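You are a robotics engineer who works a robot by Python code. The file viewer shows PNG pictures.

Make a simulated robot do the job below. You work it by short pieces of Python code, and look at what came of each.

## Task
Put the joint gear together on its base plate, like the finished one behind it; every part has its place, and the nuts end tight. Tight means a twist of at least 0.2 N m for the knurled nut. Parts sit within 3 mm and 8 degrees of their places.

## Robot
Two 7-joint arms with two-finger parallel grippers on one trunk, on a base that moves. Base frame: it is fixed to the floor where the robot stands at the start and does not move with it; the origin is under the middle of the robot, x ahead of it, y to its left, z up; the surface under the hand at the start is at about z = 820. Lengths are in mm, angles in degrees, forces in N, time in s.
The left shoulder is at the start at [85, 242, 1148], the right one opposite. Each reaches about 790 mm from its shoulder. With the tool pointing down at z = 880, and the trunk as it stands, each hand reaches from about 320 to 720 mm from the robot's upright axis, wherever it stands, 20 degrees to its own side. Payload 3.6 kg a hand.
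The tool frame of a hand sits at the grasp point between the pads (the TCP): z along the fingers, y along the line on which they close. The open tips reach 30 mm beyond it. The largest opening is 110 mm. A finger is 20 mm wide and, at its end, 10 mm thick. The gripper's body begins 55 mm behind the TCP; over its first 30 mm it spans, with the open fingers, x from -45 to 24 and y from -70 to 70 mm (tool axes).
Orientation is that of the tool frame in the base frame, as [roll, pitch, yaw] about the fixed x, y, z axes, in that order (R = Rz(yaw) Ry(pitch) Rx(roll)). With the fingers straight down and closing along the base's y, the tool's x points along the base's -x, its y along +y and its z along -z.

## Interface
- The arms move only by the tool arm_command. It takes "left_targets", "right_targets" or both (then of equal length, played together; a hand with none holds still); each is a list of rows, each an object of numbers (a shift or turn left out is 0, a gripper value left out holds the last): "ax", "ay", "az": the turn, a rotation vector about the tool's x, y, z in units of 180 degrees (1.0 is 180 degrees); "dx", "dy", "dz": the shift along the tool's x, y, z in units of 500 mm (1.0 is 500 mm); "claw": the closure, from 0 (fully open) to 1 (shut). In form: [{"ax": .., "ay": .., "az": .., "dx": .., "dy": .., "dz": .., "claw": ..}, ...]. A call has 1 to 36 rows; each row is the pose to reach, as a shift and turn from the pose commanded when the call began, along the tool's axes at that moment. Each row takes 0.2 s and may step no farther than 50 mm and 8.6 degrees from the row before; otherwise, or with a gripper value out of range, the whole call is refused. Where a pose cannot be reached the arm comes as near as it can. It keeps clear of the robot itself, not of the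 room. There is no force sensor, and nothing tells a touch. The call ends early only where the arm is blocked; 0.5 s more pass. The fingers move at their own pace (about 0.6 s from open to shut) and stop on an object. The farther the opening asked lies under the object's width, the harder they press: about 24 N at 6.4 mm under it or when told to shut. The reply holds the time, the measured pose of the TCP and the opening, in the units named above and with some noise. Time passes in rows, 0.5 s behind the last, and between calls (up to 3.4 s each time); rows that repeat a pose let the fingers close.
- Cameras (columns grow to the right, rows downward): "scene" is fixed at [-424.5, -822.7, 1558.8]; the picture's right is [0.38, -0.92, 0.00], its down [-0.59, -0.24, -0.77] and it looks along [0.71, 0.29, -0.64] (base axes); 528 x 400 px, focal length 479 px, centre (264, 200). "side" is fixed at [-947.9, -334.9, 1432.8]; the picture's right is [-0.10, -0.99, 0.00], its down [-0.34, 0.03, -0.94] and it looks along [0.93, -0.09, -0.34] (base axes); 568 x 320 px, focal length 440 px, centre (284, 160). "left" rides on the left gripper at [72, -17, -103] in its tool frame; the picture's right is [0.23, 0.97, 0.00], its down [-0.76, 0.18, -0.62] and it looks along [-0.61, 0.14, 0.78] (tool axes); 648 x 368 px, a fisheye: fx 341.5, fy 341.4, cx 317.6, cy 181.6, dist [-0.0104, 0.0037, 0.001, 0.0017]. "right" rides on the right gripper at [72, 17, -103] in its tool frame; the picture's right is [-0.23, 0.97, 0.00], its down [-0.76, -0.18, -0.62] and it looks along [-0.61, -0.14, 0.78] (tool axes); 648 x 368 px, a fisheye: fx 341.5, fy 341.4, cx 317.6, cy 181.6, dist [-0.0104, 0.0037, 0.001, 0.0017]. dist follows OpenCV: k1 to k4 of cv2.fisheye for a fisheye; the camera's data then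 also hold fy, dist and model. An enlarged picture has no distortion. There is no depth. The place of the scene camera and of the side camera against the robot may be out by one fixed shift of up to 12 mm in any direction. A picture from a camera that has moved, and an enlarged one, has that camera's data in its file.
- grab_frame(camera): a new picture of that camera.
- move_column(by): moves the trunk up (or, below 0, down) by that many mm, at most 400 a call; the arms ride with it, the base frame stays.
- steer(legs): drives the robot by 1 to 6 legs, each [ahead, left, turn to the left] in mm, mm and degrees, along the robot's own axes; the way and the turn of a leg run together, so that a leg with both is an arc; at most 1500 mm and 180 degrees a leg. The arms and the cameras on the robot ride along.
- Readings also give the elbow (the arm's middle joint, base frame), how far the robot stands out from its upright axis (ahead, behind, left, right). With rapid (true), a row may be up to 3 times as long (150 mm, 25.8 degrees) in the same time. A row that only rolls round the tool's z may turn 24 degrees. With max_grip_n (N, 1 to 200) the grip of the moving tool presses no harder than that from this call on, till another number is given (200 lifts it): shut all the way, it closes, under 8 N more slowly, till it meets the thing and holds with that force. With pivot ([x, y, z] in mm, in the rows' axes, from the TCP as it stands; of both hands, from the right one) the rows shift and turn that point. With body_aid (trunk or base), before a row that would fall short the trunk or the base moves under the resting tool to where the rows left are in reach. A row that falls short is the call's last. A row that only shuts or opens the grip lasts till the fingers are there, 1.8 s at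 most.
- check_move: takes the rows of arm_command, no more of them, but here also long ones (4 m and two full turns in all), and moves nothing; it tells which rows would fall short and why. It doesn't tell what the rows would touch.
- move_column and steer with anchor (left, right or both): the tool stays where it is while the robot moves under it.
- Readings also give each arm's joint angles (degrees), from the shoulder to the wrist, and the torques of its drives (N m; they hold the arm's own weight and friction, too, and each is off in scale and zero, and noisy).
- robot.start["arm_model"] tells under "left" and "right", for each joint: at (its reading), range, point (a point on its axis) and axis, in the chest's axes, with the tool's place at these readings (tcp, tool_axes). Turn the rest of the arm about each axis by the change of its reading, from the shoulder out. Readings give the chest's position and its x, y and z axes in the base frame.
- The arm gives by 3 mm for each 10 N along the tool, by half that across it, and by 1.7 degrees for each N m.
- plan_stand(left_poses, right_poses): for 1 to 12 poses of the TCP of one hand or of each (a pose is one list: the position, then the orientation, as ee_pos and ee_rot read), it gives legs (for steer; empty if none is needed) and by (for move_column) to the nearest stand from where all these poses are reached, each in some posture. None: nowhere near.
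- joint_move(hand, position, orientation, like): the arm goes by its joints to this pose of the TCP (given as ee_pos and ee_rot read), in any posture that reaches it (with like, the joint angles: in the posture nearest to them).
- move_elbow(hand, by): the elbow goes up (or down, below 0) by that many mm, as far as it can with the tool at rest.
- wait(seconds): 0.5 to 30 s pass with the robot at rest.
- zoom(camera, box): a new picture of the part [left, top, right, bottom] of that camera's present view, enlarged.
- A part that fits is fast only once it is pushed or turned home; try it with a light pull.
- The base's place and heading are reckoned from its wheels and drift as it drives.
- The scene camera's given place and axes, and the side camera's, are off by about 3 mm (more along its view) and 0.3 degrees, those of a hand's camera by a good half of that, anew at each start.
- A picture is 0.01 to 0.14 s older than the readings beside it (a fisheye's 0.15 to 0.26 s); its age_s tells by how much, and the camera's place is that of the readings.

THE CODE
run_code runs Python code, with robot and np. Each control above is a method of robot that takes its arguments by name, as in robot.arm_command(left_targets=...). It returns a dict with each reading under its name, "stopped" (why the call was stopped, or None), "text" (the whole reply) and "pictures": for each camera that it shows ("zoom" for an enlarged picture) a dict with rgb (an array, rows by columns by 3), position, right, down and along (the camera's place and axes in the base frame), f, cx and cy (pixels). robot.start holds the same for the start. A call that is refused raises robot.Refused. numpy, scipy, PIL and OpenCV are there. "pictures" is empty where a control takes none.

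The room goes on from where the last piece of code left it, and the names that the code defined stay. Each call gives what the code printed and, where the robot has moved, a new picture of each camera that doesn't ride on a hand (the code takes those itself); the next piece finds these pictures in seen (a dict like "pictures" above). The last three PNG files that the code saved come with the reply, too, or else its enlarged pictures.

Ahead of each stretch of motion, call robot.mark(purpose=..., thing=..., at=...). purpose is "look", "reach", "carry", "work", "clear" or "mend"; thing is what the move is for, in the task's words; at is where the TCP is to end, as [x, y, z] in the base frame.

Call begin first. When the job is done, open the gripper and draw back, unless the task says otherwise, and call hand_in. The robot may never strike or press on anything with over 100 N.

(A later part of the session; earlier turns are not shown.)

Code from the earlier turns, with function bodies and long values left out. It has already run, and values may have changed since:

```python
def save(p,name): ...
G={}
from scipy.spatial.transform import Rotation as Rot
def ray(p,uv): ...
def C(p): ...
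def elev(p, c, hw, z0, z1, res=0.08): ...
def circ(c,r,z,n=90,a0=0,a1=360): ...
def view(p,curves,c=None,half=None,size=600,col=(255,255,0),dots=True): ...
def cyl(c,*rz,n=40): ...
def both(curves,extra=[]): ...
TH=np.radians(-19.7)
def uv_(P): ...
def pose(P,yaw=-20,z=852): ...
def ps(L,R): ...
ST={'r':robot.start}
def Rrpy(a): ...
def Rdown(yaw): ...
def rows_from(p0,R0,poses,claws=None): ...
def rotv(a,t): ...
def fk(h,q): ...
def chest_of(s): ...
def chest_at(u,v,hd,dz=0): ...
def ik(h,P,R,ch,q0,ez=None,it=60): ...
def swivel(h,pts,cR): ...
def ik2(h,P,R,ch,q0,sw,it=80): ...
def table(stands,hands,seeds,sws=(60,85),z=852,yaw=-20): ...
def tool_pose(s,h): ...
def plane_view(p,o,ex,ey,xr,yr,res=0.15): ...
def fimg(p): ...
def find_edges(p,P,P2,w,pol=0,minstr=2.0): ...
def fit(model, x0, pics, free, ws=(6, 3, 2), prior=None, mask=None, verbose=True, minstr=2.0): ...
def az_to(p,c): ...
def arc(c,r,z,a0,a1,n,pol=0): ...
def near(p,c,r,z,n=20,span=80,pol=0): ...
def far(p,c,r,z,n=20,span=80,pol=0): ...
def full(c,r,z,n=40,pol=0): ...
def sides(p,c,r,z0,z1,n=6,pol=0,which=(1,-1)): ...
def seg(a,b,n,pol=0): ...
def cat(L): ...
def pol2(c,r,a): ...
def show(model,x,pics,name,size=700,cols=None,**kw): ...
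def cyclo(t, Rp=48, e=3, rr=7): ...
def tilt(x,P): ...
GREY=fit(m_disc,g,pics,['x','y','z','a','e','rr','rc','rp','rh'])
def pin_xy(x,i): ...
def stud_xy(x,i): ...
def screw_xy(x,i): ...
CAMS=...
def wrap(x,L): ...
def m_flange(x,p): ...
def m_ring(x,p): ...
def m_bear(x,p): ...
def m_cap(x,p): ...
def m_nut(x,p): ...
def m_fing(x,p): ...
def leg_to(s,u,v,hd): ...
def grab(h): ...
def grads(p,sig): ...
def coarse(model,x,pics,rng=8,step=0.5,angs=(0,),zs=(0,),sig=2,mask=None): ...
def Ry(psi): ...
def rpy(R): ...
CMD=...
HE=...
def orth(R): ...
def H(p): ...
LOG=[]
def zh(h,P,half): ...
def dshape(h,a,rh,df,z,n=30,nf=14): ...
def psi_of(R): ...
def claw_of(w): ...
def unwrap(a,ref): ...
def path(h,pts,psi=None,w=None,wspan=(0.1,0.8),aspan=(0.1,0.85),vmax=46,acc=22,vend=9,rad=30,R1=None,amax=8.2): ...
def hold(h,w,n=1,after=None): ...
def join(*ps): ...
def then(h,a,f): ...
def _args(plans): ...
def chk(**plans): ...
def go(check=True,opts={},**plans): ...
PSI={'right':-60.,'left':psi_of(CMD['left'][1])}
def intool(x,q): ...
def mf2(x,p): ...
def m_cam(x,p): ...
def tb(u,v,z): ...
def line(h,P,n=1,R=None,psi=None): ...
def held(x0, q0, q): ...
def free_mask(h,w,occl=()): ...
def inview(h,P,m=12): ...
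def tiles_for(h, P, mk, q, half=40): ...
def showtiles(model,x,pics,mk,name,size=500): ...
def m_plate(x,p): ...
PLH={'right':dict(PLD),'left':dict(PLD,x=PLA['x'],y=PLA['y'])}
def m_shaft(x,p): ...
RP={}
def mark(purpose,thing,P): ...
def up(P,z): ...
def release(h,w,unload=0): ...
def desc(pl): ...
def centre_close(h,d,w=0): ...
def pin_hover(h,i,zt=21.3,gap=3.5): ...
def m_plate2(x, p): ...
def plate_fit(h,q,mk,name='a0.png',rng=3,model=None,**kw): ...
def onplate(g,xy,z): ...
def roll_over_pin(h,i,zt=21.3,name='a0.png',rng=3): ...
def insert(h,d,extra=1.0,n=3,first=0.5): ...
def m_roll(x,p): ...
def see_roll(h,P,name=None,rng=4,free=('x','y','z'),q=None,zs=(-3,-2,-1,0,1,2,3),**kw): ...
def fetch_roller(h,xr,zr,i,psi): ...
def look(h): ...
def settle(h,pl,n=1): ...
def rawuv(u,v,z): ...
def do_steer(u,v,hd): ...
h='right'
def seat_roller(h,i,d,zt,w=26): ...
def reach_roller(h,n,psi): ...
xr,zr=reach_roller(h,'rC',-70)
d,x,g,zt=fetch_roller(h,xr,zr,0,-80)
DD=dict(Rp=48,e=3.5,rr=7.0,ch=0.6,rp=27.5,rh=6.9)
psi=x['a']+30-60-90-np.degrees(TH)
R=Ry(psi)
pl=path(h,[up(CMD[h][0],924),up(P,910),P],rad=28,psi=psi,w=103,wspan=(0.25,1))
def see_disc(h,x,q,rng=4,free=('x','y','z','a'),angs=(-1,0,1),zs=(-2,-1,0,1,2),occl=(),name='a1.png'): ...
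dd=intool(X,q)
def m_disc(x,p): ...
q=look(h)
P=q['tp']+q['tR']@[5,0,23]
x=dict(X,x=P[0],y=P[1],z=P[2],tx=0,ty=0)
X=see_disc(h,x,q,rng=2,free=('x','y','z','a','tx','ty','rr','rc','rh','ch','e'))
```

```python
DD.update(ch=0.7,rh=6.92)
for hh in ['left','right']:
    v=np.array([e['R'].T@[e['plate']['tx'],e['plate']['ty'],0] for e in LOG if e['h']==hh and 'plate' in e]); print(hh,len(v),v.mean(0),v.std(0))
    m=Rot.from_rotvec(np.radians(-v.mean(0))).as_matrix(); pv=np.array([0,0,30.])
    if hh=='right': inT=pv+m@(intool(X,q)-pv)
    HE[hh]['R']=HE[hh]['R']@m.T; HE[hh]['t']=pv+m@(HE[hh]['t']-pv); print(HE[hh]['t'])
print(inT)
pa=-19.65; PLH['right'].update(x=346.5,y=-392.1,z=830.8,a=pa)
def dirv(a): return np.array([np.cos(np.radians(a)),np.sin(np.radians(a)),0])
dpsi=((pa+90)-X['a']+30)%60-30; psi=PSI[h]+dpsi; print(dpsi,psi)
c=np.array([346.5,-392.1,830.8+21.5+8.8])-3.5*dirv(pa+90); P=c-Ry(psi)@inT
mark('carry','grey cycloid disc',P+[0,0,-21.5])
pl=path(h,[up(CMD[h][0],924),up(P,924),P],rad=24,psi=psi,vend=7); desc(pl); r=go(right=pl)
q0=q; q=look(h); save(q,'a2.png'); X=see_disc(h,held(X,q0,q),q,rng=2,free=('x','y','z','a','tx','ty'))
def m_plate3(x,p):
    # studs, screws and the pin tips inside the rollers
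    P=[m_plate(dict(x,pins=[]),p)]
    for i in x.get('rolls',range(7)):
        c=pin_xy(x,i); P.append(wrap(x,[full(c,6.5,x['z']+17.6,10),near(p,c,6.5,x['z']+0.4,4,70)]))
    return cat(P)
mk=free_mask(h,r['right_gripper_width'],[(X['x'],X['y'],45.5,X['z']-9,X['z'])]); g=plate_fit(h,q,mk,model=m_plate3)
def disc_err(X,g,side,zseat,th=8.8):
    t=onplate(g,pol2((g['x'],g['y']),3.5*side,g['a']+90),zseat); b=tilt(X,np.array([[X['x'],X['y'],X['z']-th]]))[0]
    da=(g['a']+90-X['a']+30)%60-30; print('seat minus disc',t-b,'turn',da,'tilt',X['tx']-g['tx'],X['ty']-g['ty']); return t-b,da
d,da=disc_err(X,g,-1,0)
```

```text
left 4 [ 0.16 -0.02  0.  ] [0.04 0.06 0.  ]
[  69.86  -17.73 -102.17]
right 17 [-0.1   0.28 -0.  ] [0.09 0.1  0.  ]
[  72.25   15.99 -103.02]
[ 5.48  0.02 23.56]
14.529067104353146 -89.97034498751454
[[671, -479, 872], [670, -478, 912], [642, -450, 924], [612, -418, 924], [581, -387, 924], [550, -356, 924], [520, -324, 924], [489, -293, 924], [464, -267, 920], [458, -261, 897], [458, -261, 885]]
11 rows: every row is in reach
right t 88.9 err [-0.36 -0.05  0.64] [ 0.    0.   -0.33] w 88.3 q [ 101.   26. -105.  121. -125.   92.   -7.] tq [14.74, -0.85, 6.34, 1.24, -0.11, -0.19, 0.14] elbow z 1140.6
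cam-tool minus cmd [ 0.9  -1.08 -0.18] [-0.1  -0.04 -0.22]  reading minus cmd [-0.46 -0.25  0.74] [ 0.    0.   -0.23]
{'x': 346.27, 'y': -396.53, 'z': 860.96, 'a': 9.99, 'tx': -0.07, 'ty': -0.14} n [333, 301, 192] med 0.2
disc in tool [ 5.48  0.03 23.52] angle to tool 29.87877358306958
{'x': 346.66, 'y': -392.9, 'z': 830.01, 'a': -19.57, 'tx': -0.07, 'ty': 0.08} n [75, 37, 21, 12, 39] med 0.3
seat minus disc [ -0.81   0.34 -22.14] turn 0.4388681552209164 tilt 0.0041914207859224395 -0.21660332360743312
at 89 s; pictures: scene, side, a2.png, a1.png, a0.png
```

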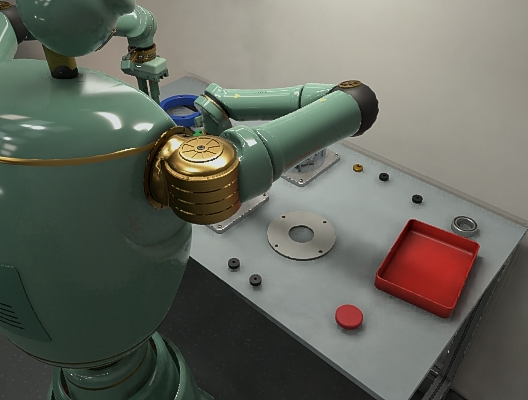

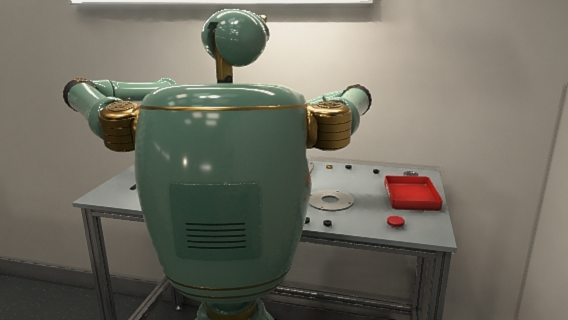

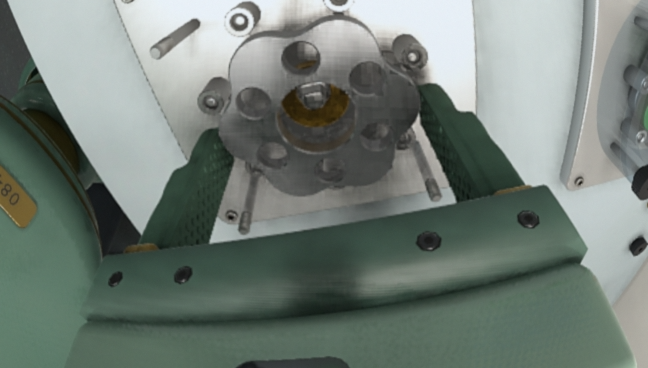

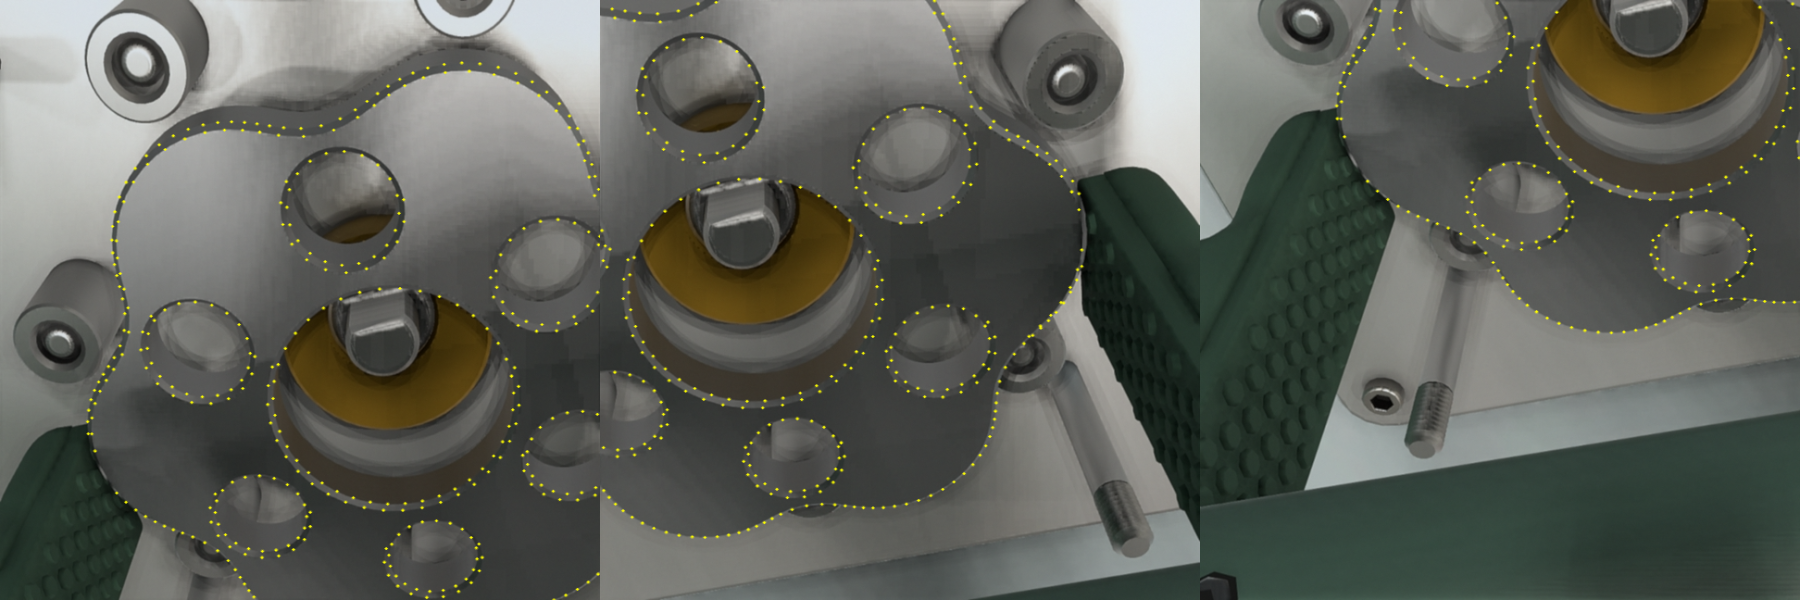

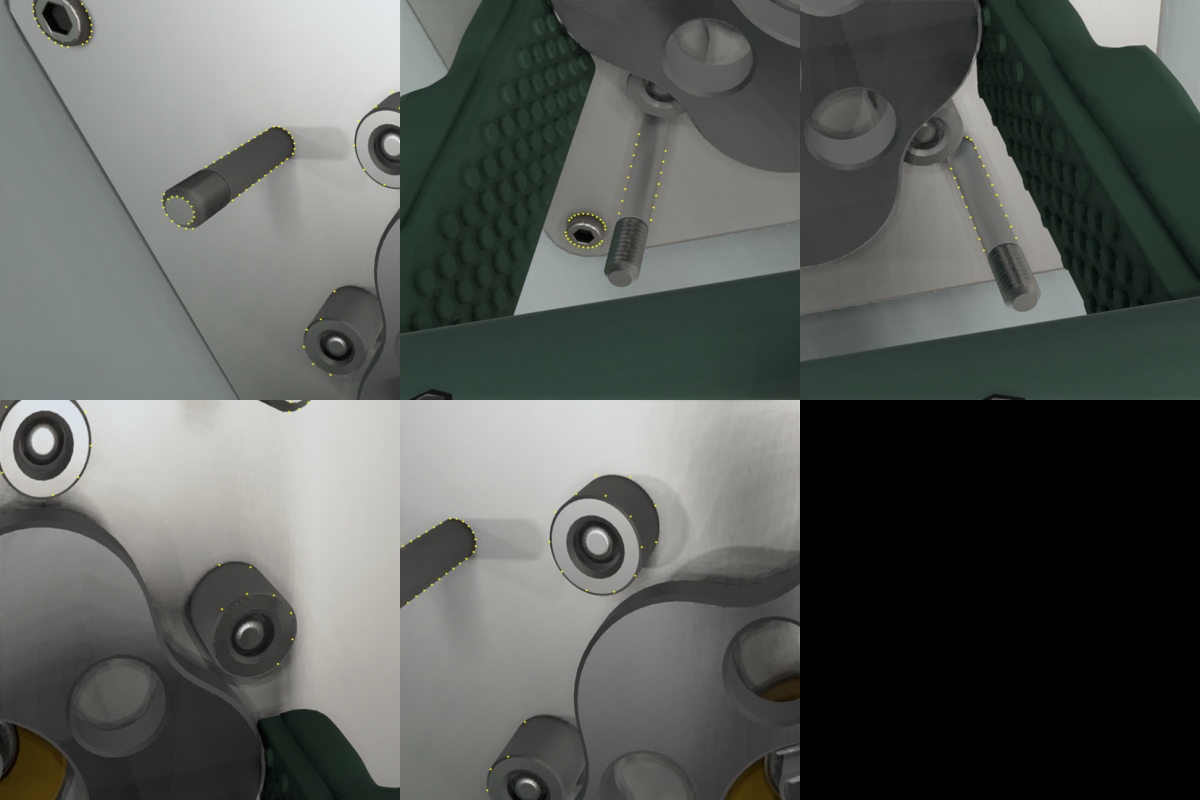

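```python
def adjust(h,c,d,da,dz_list):
    # turn by da about the part's centre c (relative to the TCP), shift by d, then go down through dz_list
    P0,R0=CMD[h]; Rz=rotv([0,0,1],np.radians(da)); P1=P0+c-Rz@c+[d[0],d[1],0]
    return dict(poses=[(P1+[0,0,z],Rz@R0) for z in dz_list],claws=[None]*len(dz_list),psi=PSI[h]+da,w=None)
for hh,uv in [('right',(320,226)),('left',(320,222))]:
    p=H(G[hh]); dr=ray(p,uv)[0]@p['tR']; o=(p['position']-p['tp'])@p['tR']; print(hh,o+dr*(-55-o[2])/dr[2])
c=np.array([X['x'],X['y'],0])-up(q['tp'],0)
r=go(right=adjust(h,c,d,da,[-2,-6,-10.5]))
q0=q; q=look(h); X=see_disc(h,held(X,q0,q),q,rng=1,free=('x','y','z','a','tx','ty'),angs=(0,),zs=(0,))
mk=free_mask(h,r['right_gripper_width'],[(X['x'],X['y'],45.5,X['z']-9,X['z'])]); g=plate_fit(h,q,mk,name=None,model=m_plate3)
d,da=disc_err(X,g,-1,0)
```

```text
right [ 23.31   4.96 -55.  ]
left [ 23.63  -6.26 -55.  ]
3 rows: every row is in reach
right t 90.5 err [ 1.01 -0.37  0.24] [-0.09  0.03 -0.27] w 88.3 q [ 100.   25. -106.  121. -126.   92.   -7.] tq [14.15, -1.85, 6.17, 1.56, -0.22, -0.13, 0.2] elbow z 1134.1
cam-tool minus cmd [1.39 0.16 0.79] [-0.09 -0.06 -0.12]  reading minus cmd [0.71 0.43 1.14] [-0.09  0.03 -0.17]
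{'x': 345.94, 'y': -394.93, 'z': 851.42, 'a': 10.52, 'tx': -0.22, 'ty': -0.17} n [338, 300, 199] med 0.19
disc in tool [ 5.49  0.02 23.52] angle to tool 29.874891277616946
{'x': 347.25, 'y': -391.46, 'z': 831.86, 'a': -19.52, 'tx': -0.08, 'ty': -0.06} n [75, 28, 22, 17, 31, 3] med 0.28
seat minus disc [  0.11   0.2  -10.76] turn -0.045577213955539264 tilt -0.13961694553330534 -0.10250601346838054
at 91 s; pictures: scene, side, a1.png
```

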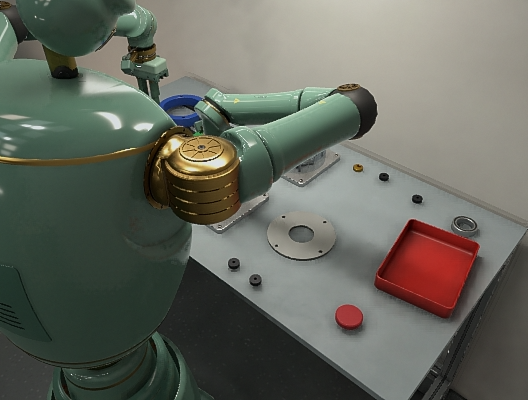

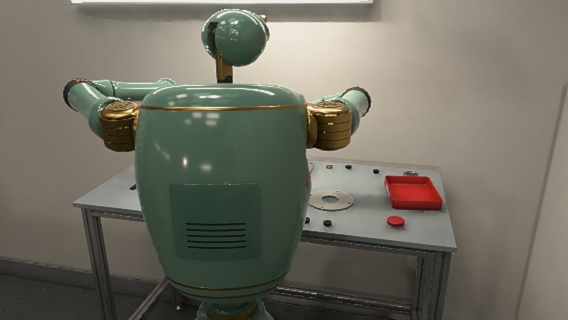

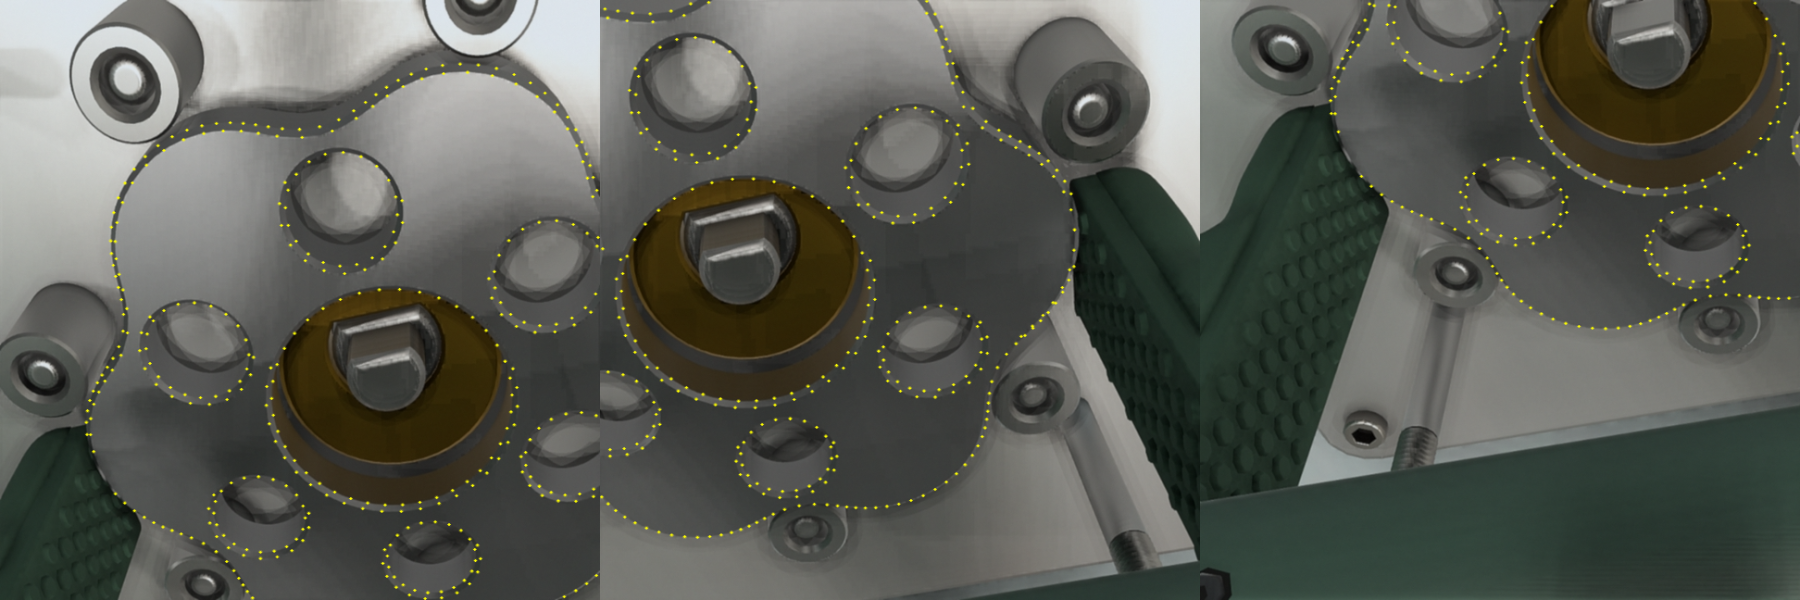

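```python
r=go(right=adjust(h,c,d*0.5,0,[-4,-8,d[2]-0.9]))
q0=q; q=look(h); X=see_disc(h,held(X,q0,q),q,rng=1,free=('x','y','z','a','tx','ty'),angs=(0,),zs=(0,),occl=[(*pin_xy(g,i),7,g['z']+9,g['z']+18) for i in range(7)])
mk=free_mask(h,r['right_gripper_width'],[(X['x'],X['y'],45.5,X['z']-9,X['z'])]); g=plate_fit(h,q,mk,name=None,model=m_plate3)
d,da=disc_err(X,g,-1,0)
```

```text
3 rows: every row is in reach
right t 91.8 err [-0.65  0.43  1.8 ] [-0.09  0.03 -0.27] w 88.3 q [  99.   25. -106.  120. -127.   91.   -7.] tq [14.2, -1.92, 6.03, 1.25, -0.12, -0.2, 0.17] elbow z 1130.6
cam-tool minus cmd [ 0.21 -1.41  1.12] [-0.08  0.05 -0.15]  reading minus cmd [-0.65  0.43  1.6 ] [-0.09  0.03 -0.17]
{'x': 344.78, 'y': -396.4, 'z': 840.08, 'a': 10.49, 'tx': -0.23, 'ty': -0.03} n [334, 292, 176] med 0.18
disc in tool [ 5.49  0.02 23.53] angle to tool 29.871735589457927
{'x': 346.53, 'y': -392.98, 'z': 830.81, 'a': -19.54, 'tx': -0.02, 'ty': 0.04} n [79, 31, 25, 28, 39, 35] med 0.43
seat minus disc [ 0.58  0.16 -0.46] turn -0.03740588047664062 tilt -0.20281023497192555 -0.06754208509730622
at 92 s; pictures: scene, side, a1.png
```

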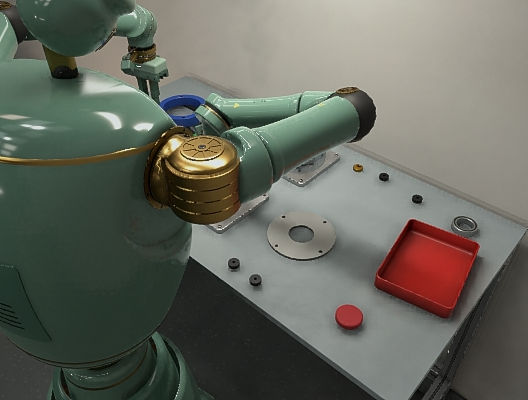

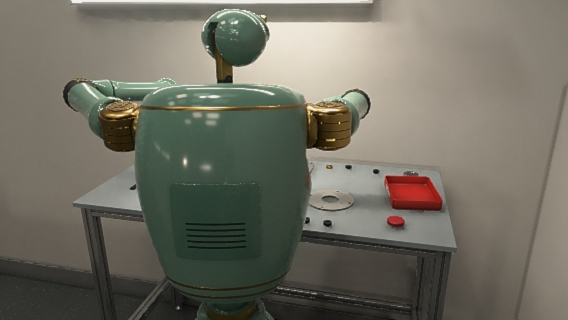

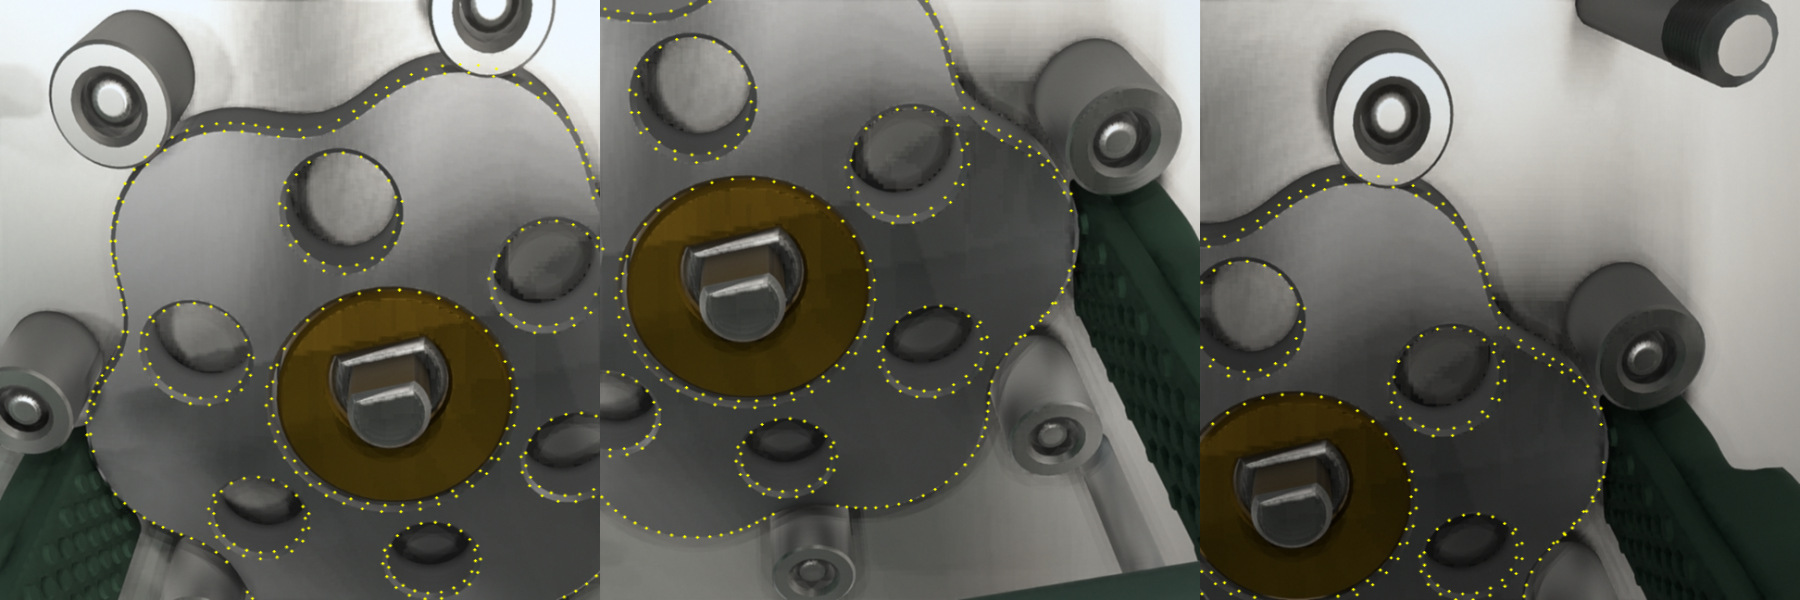

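```python
mark('clear','grey cycloid disc',up(CMD[h][0],900)); go(check=False,right=release(h,96))
x=dict(x=CAMS['x']+5.1,y=CAMS['y']-2.0,z=827.5,a=164.6,r=13,h=9,e=-3.5,rh=5.75,df=3.7,ch=0.6)
P=np.array([x['x'],x['y'],819+4+30]); mark('reach','small eccentric cam',P)
pl=path(h,[up(CMD[h][0],930),up(P,928),P],rad=28,psi=-22,w=40,wspan=(0.3,1),aspan=(0.17,0.85)); desc(pl); go(right=pl)
q=look(h); save(q,'a0.png'); zc=zh(h,[x['x'],x['y'],824],24)
x=coarse(m_cam,x,[zc],4,0.2,angs=(-3,0,3),zs=(-2,-1,0,1,2),sig=2); X=fit(m_cam,x,[zc],['x','y','z','a'],ws=(6,4,3)); X=fit(m_cam,X,[zc],['x','y','z','a','rh','df','e','h'],ws=(4,3,2)); print(intool(X,zc)); show(m_cam,X,[zc],'a1.png',800)
```

```text
right t 92.9 err [-1.25  0.53  0.6 ] [-0.16  0.16 -0.17] w 96.3 q [  99.   25. -107.  120. -127.   91.   -7.] tq [14.01, -0.85, 5.59, 1.52, -0.13, -0.11, 0.18] elbow z 1128.2
[[458, -261, 885], [464, -265, 923], [503, -284, 930], [541, -304, 929], [574, -320, 929], [604, -336, 929], [633, -351, 929], [662, -365, 929], [692, -381, 929], [727, -399, 928], [766, -419, 927], [782, -427, 895], [782, -427, 868], [782, -427, 853]]
14 rows: every row is in reach
right t 96.3 err [ 1.26 -0.74  0.1 ] [-0.22  0.2  -0.  ] w 39.8 q [  98.   25. -113.   42.  -98.   86. -155.] tq [19.62, -1.49, 3.63, -1.5, -0.02, 0.01, 0.13] elbow z 1125.2
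cam-tool minus cmd [ 2.02  0.12 -0.63] [-0.18  0.17 -0.02]  reading minus cmd [ 1.36 -0.44 -0.1 ] [-0.22  0.2  -0.  ]
{'x': 593.55, 'y': -663.21, 'z': 827.09, 'a': 163.14} n [151] med 0.45
{'x': 593.59, 'y': -663.26, 'z': 827.04, 'a': 163.62, 'rh': 5.78, 'df': 3.82, 'e': -3.53, 'h': 9.15} n [151] med 0.16
[ 1.89  1.22 25.33]
at 97 s; pictures: scene, side, a0.png, a1.png
```

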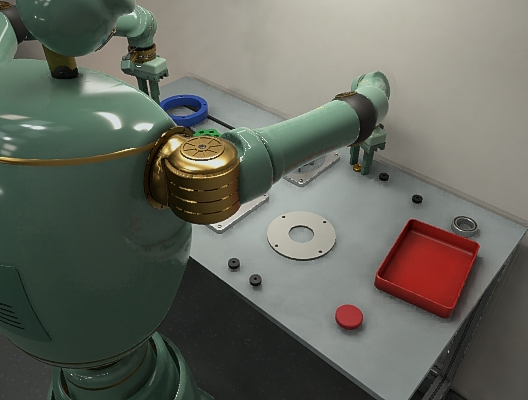

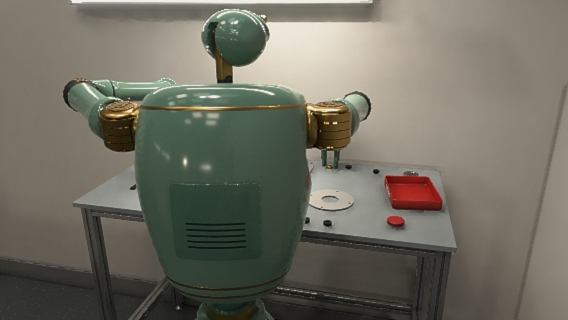

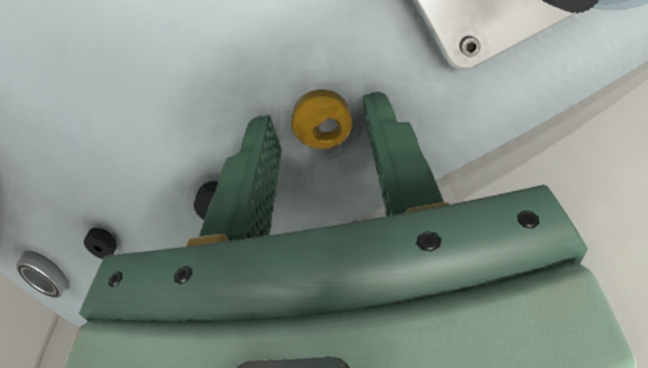

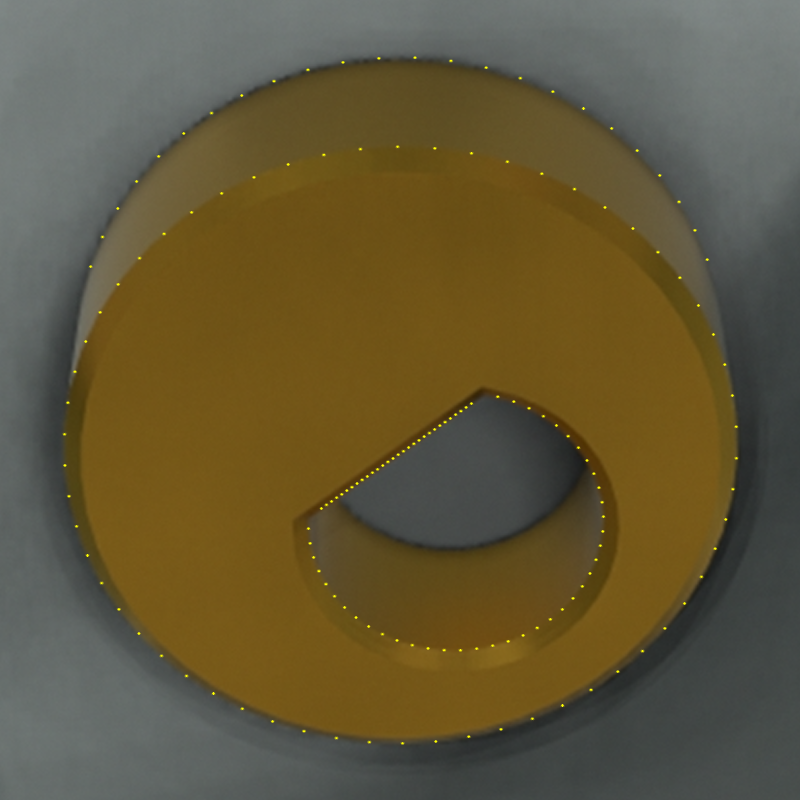

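```python
dd=intool(X,zc); go(check=False,right=centre_close(h,[dd[0],dd[1],dd[2]-23.2]))
psi=PSI[h]+(pa+90)-X['a']; c=np.array([346.5,-392.1,830.8+21.6+9])+3.5*dirv(pa+90); P=c+[0,0,23.2]
mark('carry','small eccentric cam',P+[0,0,-12.6])
pl=path(h,[up(CMD[h][0],928),up(P,926),P],rad=24,psi=psi,vend=7,aspan=(0.08,0.88)); desc(pl); r=go(right=pl)
q=look(h); save(q,'a2.png'); P=q['tp']+q['tR']@[0,0,23.2]; x=dict(X,x=P[0],y=P[1],z=P[2],a=pa+90,e=-3.5,h=9.1); zc=zh(h,P+[0,0,-4],24)
x=coarse(m_cam,x,[zc],2,0.1,angs=(-2,-1,0,1,2),zs=(-1,0,1),sig=2); X=fit(m_cam,x,[zc],['x','y','z','a'],ws=(5,3,2)); print(intool(X,zc)); show(m_cam,X,[zc],'a1.png',700)
def m_plate4(x,p):
    P=[m_plate(dict(x,pins=[]),p)]
    for i in x.get('rolls',range(7)):
        c=pin_xy(x,i); P.append(wrap(x,[full(c,6.5,x['z']+17.6,10)]))
    return cat(P)
mk=free_mask(h,r['right_gripper_width'],[(X['x'],X['y'],14,X['z']-9,X['z'])]); g=plate_fit(h,q,mk,model=m_plate4)
def cam_err(X,g,zs):
    hole=np.r_[pol2((X['x'],X['y']),X['e'],X['a']),X['z']-9]; d=onplate(g,(g['x'],g['y']),zs)-hole; da=g['a']+90-X['a']; print('seat minus cam',d,da); return d,da,hole
d,da,hole=cam_err(X,g,9)
```

```text
right t 97.4 err [ 2.85 -1.31  1.53] [-0.16  0.27  0.  ] w 25.1 q [  98.   25. -113.   42.  -98.   86. -154.] tq [19.14, -1.52, 3.33, -1.23, -0.05, -0.02, 0.15] elbow z 1118.8
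[[781, -425, 872], [780, -425, 912], [753, -410, 928], [726, -395, 928], [700, -381, 928], [676, -368, 927], [653, -355, 927], [630, -343, 927], [607, -330, 927], [583, -317, 927], [557, -303, 927], [529, -287, 926], [495, -269, 926], [464, -252, 920], [458, -249, 897], [458, -249, 885]]
16 rows: every row is in reach
right t 101.0 err [-0.78  1.   -0.6 ] [-0.    0.14  0.27] w 25.1 q [ 101.   23. -104.  119. -124.   93.   18.] tq [14.42, -0.8, 5.83, 1.29, -0.19, -0.17, 0.21] elbow z 1140.6
cam-tool minus cmd [ 0.85 -0.59 -0.56] [-0.03  0.1   0.16]  reading minus cmd [-0.88  0.8  -0.5 ] [0.07 0.07 0.27]
{'x': 348.81, 'y': -389.04, 'z': 860.75, 'a': 70.45} n [148] med 0.28
[ 0.49 -0.03 23.28]
{'x': 346.16, 'y': -391.93, 'z': 831.15, 'a': -19.7, 'tx': -0.01, 'ty': 0.05} n [79, 80, 12, 18, 22] med 0.27
seat minus cam [ -1.47   0.42 -11.6 ] -0.15117710236120274
at 102 s; pictures: scene, side, a2.png, a1.png, a0.png
```

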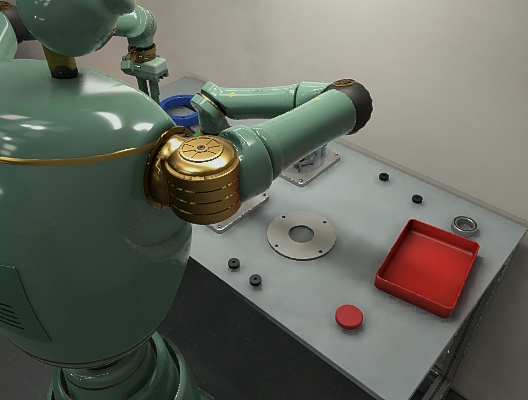

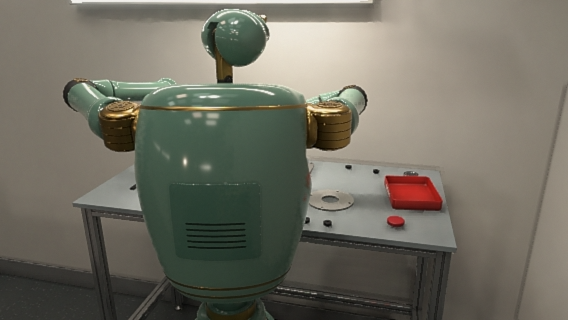

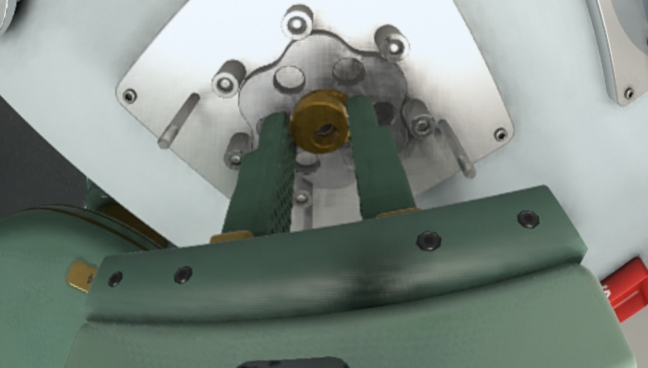

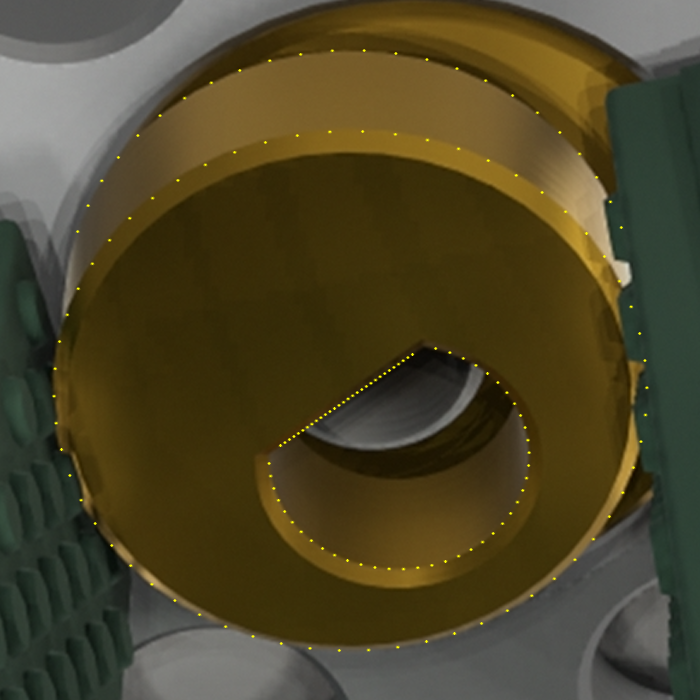

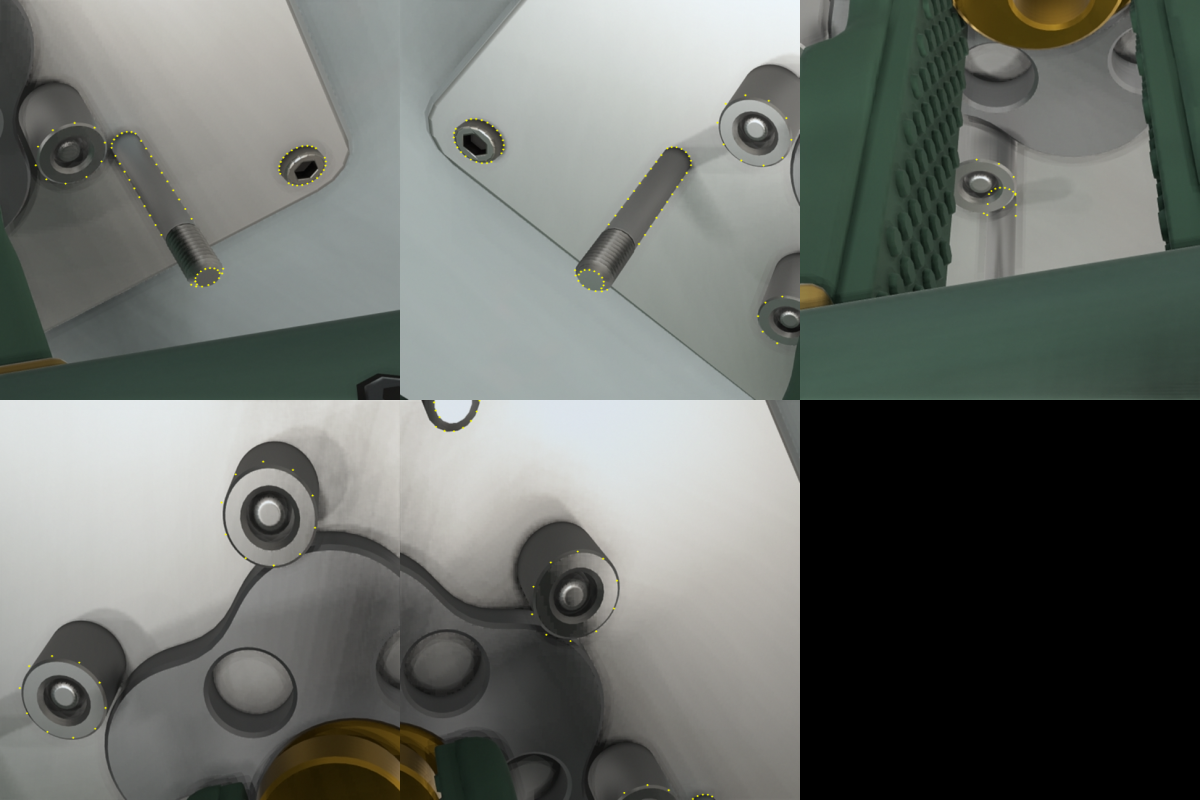

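```python
r=go(right=adjust(h,hole-q['tp'],d,da,[-0.8,-2.5,-6,-9.5,d[2]-0.9]))
q0=zc; q=look(h); x=held(X,q0,q); zc=zh(h,[x['x'],x['y'],x['z']-4],24); X=fit(m_cam,x,[zc],['x','y','z','a'],ws=(4,3,2)); print(intool(X,zc)); show(m_cam,X,[zc],'a1.png',700)
mk=free_mask(h,r['right_gripper_width'],[(X['x'],X['y'],14,X['z']-9,X['z'])]); g=plate_fit(h,q,mk,name=None,model=m_plate4)
d,da,hole=cam_err(X,g,9)
```

```text
5 rows: every row is in reach
right t 102.8 err [ 0.68 -0.41  0.3 ] [ 0.    0.14 -0.08] w 25.1 q [ 100.   23. -105.  119. -126.   92.   19.] tq [14.55, -1.84, 6.16, 0.82, -0.19, -0.13, 0.12] elbow z 1130.5
cam-tool minus cmd [-0.06 -2.45 -1.05] [-0.04  0.29 -0.03]  reading minus cmd [ 0.68 -0.31  0.3 ] [ 0.    0.14 -0.08]
{'x': 346.4, 'y': -390.45, 'z': 847.91, 'a': 70.63} n [149] med 0.32
[ 0.55 -0.03 23.14]
{'x': 345.1, 'y': -393.73, 'z': 829.41, 'a': -19.55, 'tx': -0.01, 'ty': 0.17} n [77, 61, 18, 17, 3] med 0.23
seat minus cam [-0.12  0.03 -0.5 ] -0.18462591513279847
at 103 s; pictures: scene, side, a1.png
```

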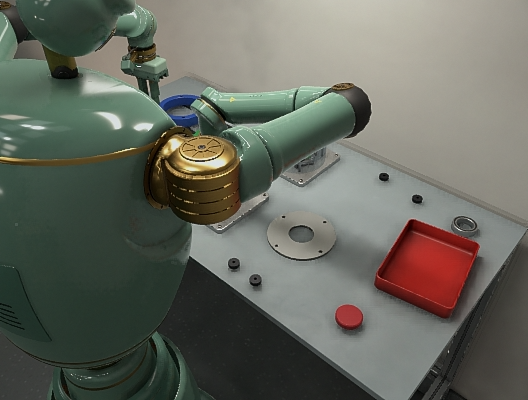

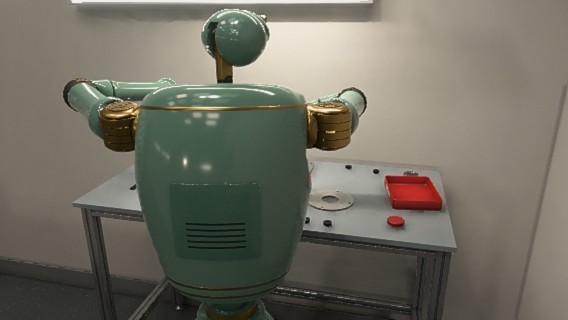

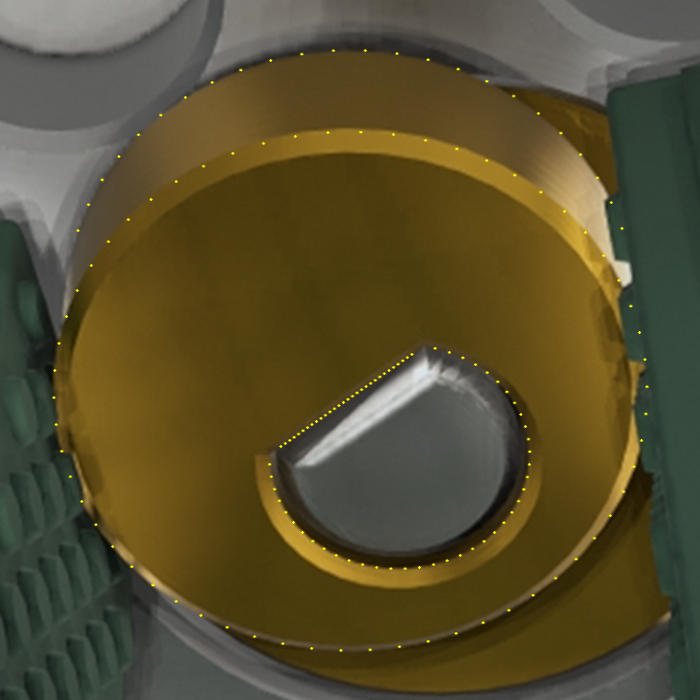

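```python
mark('clear','small eccentric cam',up(CMD[h][0],900)); go(check=False,right=release(h,36))
plr=path('right',[up(CMD['right'][0],926),rawuv(500,-490,926)],psi=-60,rad=28,w=62,wspan=(0.4,1),aspan=(0.2,1))
x=dict(DD,x=563.6,y=-240.8,z=836.2,a=-2.9,ph=30,rc=13.3)
psi=x['a']-np.degrees(TH)-4.3-90; R=Ry(psi); P=np.array([x['x'],x['y'],836.2+25])+4.25*R[:,0]; print(psi)
pll=path('left',[up(P,915),P],psi=psi,w=104,wspan=(0,1),aspan=(0.0,0.78),rad=30); desc(plr); desc(pll)
mark('reach','green cycloid disc',P); r=go(right=plr,left=pll)
h='left'; q=look(h); X=see_disc(h,x,q)
```

```text
right t 104.2 err [0.48 1.69 0.4 ] [-0.07  0.21 -0.08] w 36.2 q [ 100.   23. -105.  119. -126.   92.   19.] tq [13.95, -1.7, 5.68, 1.02, -0.17, -0.09, 0.19] elbow z 1130.5
-77.5
[[457, -249, 894], [460, -267, 925], [467, -306, 926], [473, -336, 926], [477, -364, 926], [482, -391, 926], [487, -418, 926], [493, -449, 926], [497, -476, 926], [500, -490, 926]]
[[546, 83, 946], [553, 71, 943], [559, 60, 940], [564, 51, 937], [570, 41, 935], [575, 32, 932], [580, 22, 930], [585, 13, 927], [591, 3, 925], [597, -8, 922], [604, -19, 916], [610, -30, 901], [611, -33, 875], [611, -33, 861]]
14 rows: every row is in reach
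right t 107.7 err [0.44 0.37 0.7 ] [ 0.   0.  -0.2] w 62.1 q [ 122.   73. -120.  135. -121.   94.  -74.] tq [8.94, -4.6, 5.02, 0.62, -0.09, -0.09, 0.16] elbow z 1175.6
left t 107.7 err [-1.43 -1.22 -1.1 ] [ 0.17 -0.22 -0.1 ] w 103.9 q [  88.   21.  -88.   73.  111. -102.   -7.] tq [12.47, 0.79, 4.91, 1.6, 0.06, -0.05, 0.1] elbow z 1083.8
cam-tool minus cmd [-1.31  1.18 -1.5 ] [ 0.01 -0.1  -0.19]  reading minus cmd [-1.43 -1.12 -0.9 ] [ 0.17 -0.22 -0.1 ]
{'x': 561.46, 'y': -239.32, 'z': 836.1, 'a': -3.03} n [362, 305] med 0.13
disc in tool [-4.07 -0.89 23.6 ] angle to tool 4.359146748853831
at 108 s; pictures: scene, side, a1.png
```

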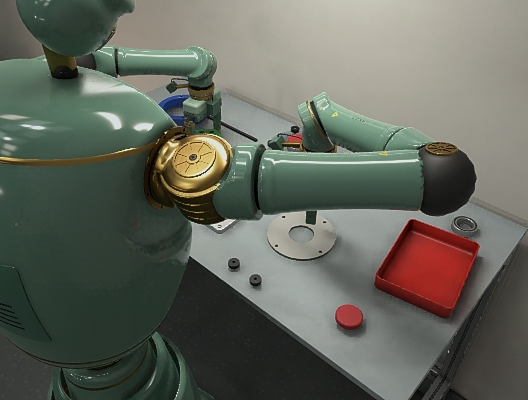

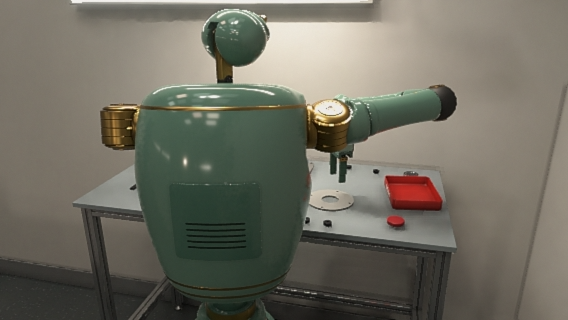

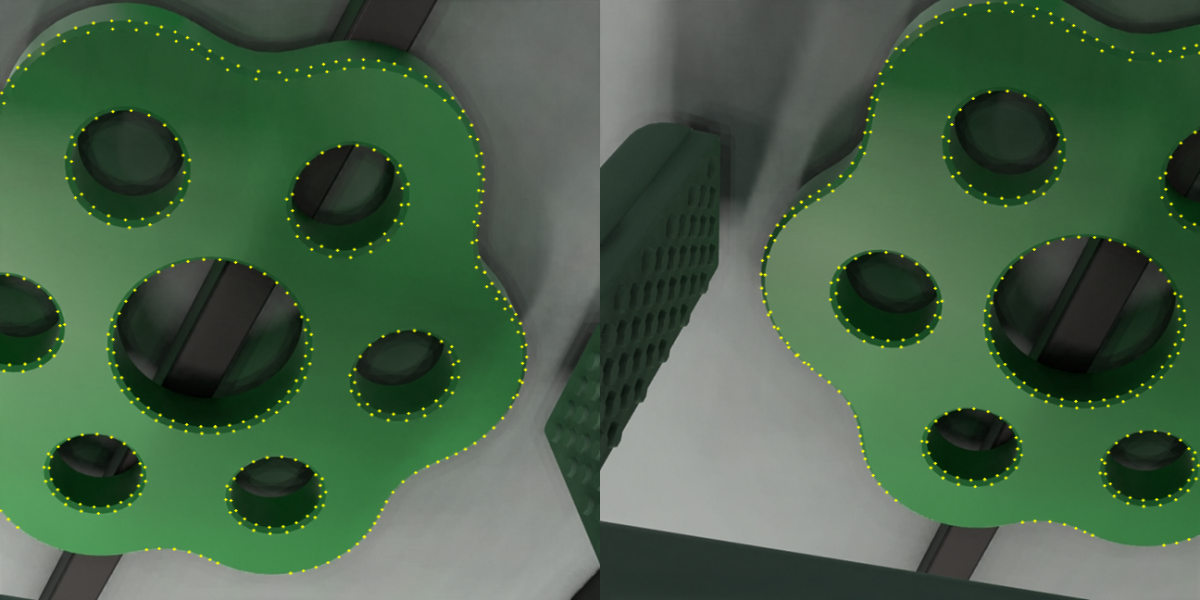

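```python
dd=intool(X,q); go(check=False,left=centre_close(h,[dd[0]+4.25,dd[1]-0.25,dd[2]-23.2]))
q0=q; q=look(h); P=q['tp']+q['tR']@[-4.25,0.25,23.2]; X=see_disc(h,dict(X,x=P[0],y=P[1],z=P[2],tx=0,ty=0),q,rng=1.5,free=('x','y','z','a','tx','ty'),zs=(-1,0,1),name=None); inT=intool(X,q)
PLH['left'].update(x=346.8,y=-391.5,z=830.8,a=pa)
psi=PSI[h]+((pa+90)-X['a']+30)%60-30
c=np.array([346.8,-391.5,830.8+22+8.8])+3.5*dirv(pa+90); P=c-Ry(psi)@inT+[1.2,0,1.2]
mark('carry','green cycloid disc',P+[0,0,-13])
pl=path(h,[up(CMD[h][0],926),up(P,926),P],rad=24,psi=psi,vend=7); desc(pl); r=go(left=pl)
q0=q; q=look(h); save(q,'a2.png'); X=see_disc(h,held(X,q0,q),q,rng=1,free=('x','y','z','a','tx','ty'),zs=(0,))
mk=free_mask(h,r['left_gripper_width'],[(X['x'],X['y'],45.5,X['z']-9,X['z'])]); g=plate_fit(h,q,mk,model=m_plate4,rng=4)
d,da=disc_err(X,g,1,9)
```

```text
left t 109.3 err [-0.12  0.46 -2.1 ] [ 0.19 -0.12 -0.  ] w 88.3 q [  88.   21.  -88.   73.  111. -102.   -7.] tq [12.81, -0.13, 5.2, 2.22, -0.12, 0.06, 0.06] elbow z 1083.8
cam-tool minus cmd [-0.37  1.3  -0.91] [ 0.09 -0.05 -0.09]  reading minus cmd [-0.02  0.46 -2.1 ] [ 0.19 -0.12 -0.1 ]
{'x': 562.29, 'y': -239.17, 'z': 836.9, 'a': -2.89, 'tx': 0.1, 'ty': 0.0} n [378, 286, 196] med 0.16
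disc in tool [-4.26  0.16 22.99] angle to tool 4.398699033763727
[[610, -33, 882], [606, -37, 920], [582, -71, 926], [557, -106, 926], [532, -141, 926], [507, -176, 926], [481, -211, 926], [461, -239, 920], [458, -244, 898], [458, -244, 886]]
10 rows: every row is in reach
left t 112.3 err [-1.17  0.18 -2.79] [ 0.2   0.02 -0.04] w 88.3 q [  98.    3. -100.  102.  114.  -97.   51.] tq [9.71, -0.56, 5.72, 1.23, 0.11, -0.08, 0.07] elbow z 1124.5
cam-tool minus cmd [ 0.35  0.53 -0.45] [ 0.25 -0.1  -0.34]  reading minus cmd [-1.07  0.18 -2.69] [ 0.2   0.02 -0.14]
{'x': 349.55, 'y': -387.63, 'z': 862.35, 'a': 10.1, 'tx': 0.27, 'ty': -0.08} n [383, 281, 214] med 0.21
disc in tool [-4.31  0.16 22.97] angle to tool 4.40287194224878
{'x': 346.8, 'y': -390.67, 'z': 832.47, 'a': -19.81, 'tx': 0.06, 'ty': -0.05} n [70, 16, 31] med 0.2
seat minus disc [ -1.58   0.2  -12.07] turn 0.08598165422989723 tilt 0.20665301456369622 -0.026729328821003824
at 113 s; pictures: scene, side, a2.png, a1.png, a0.png
```

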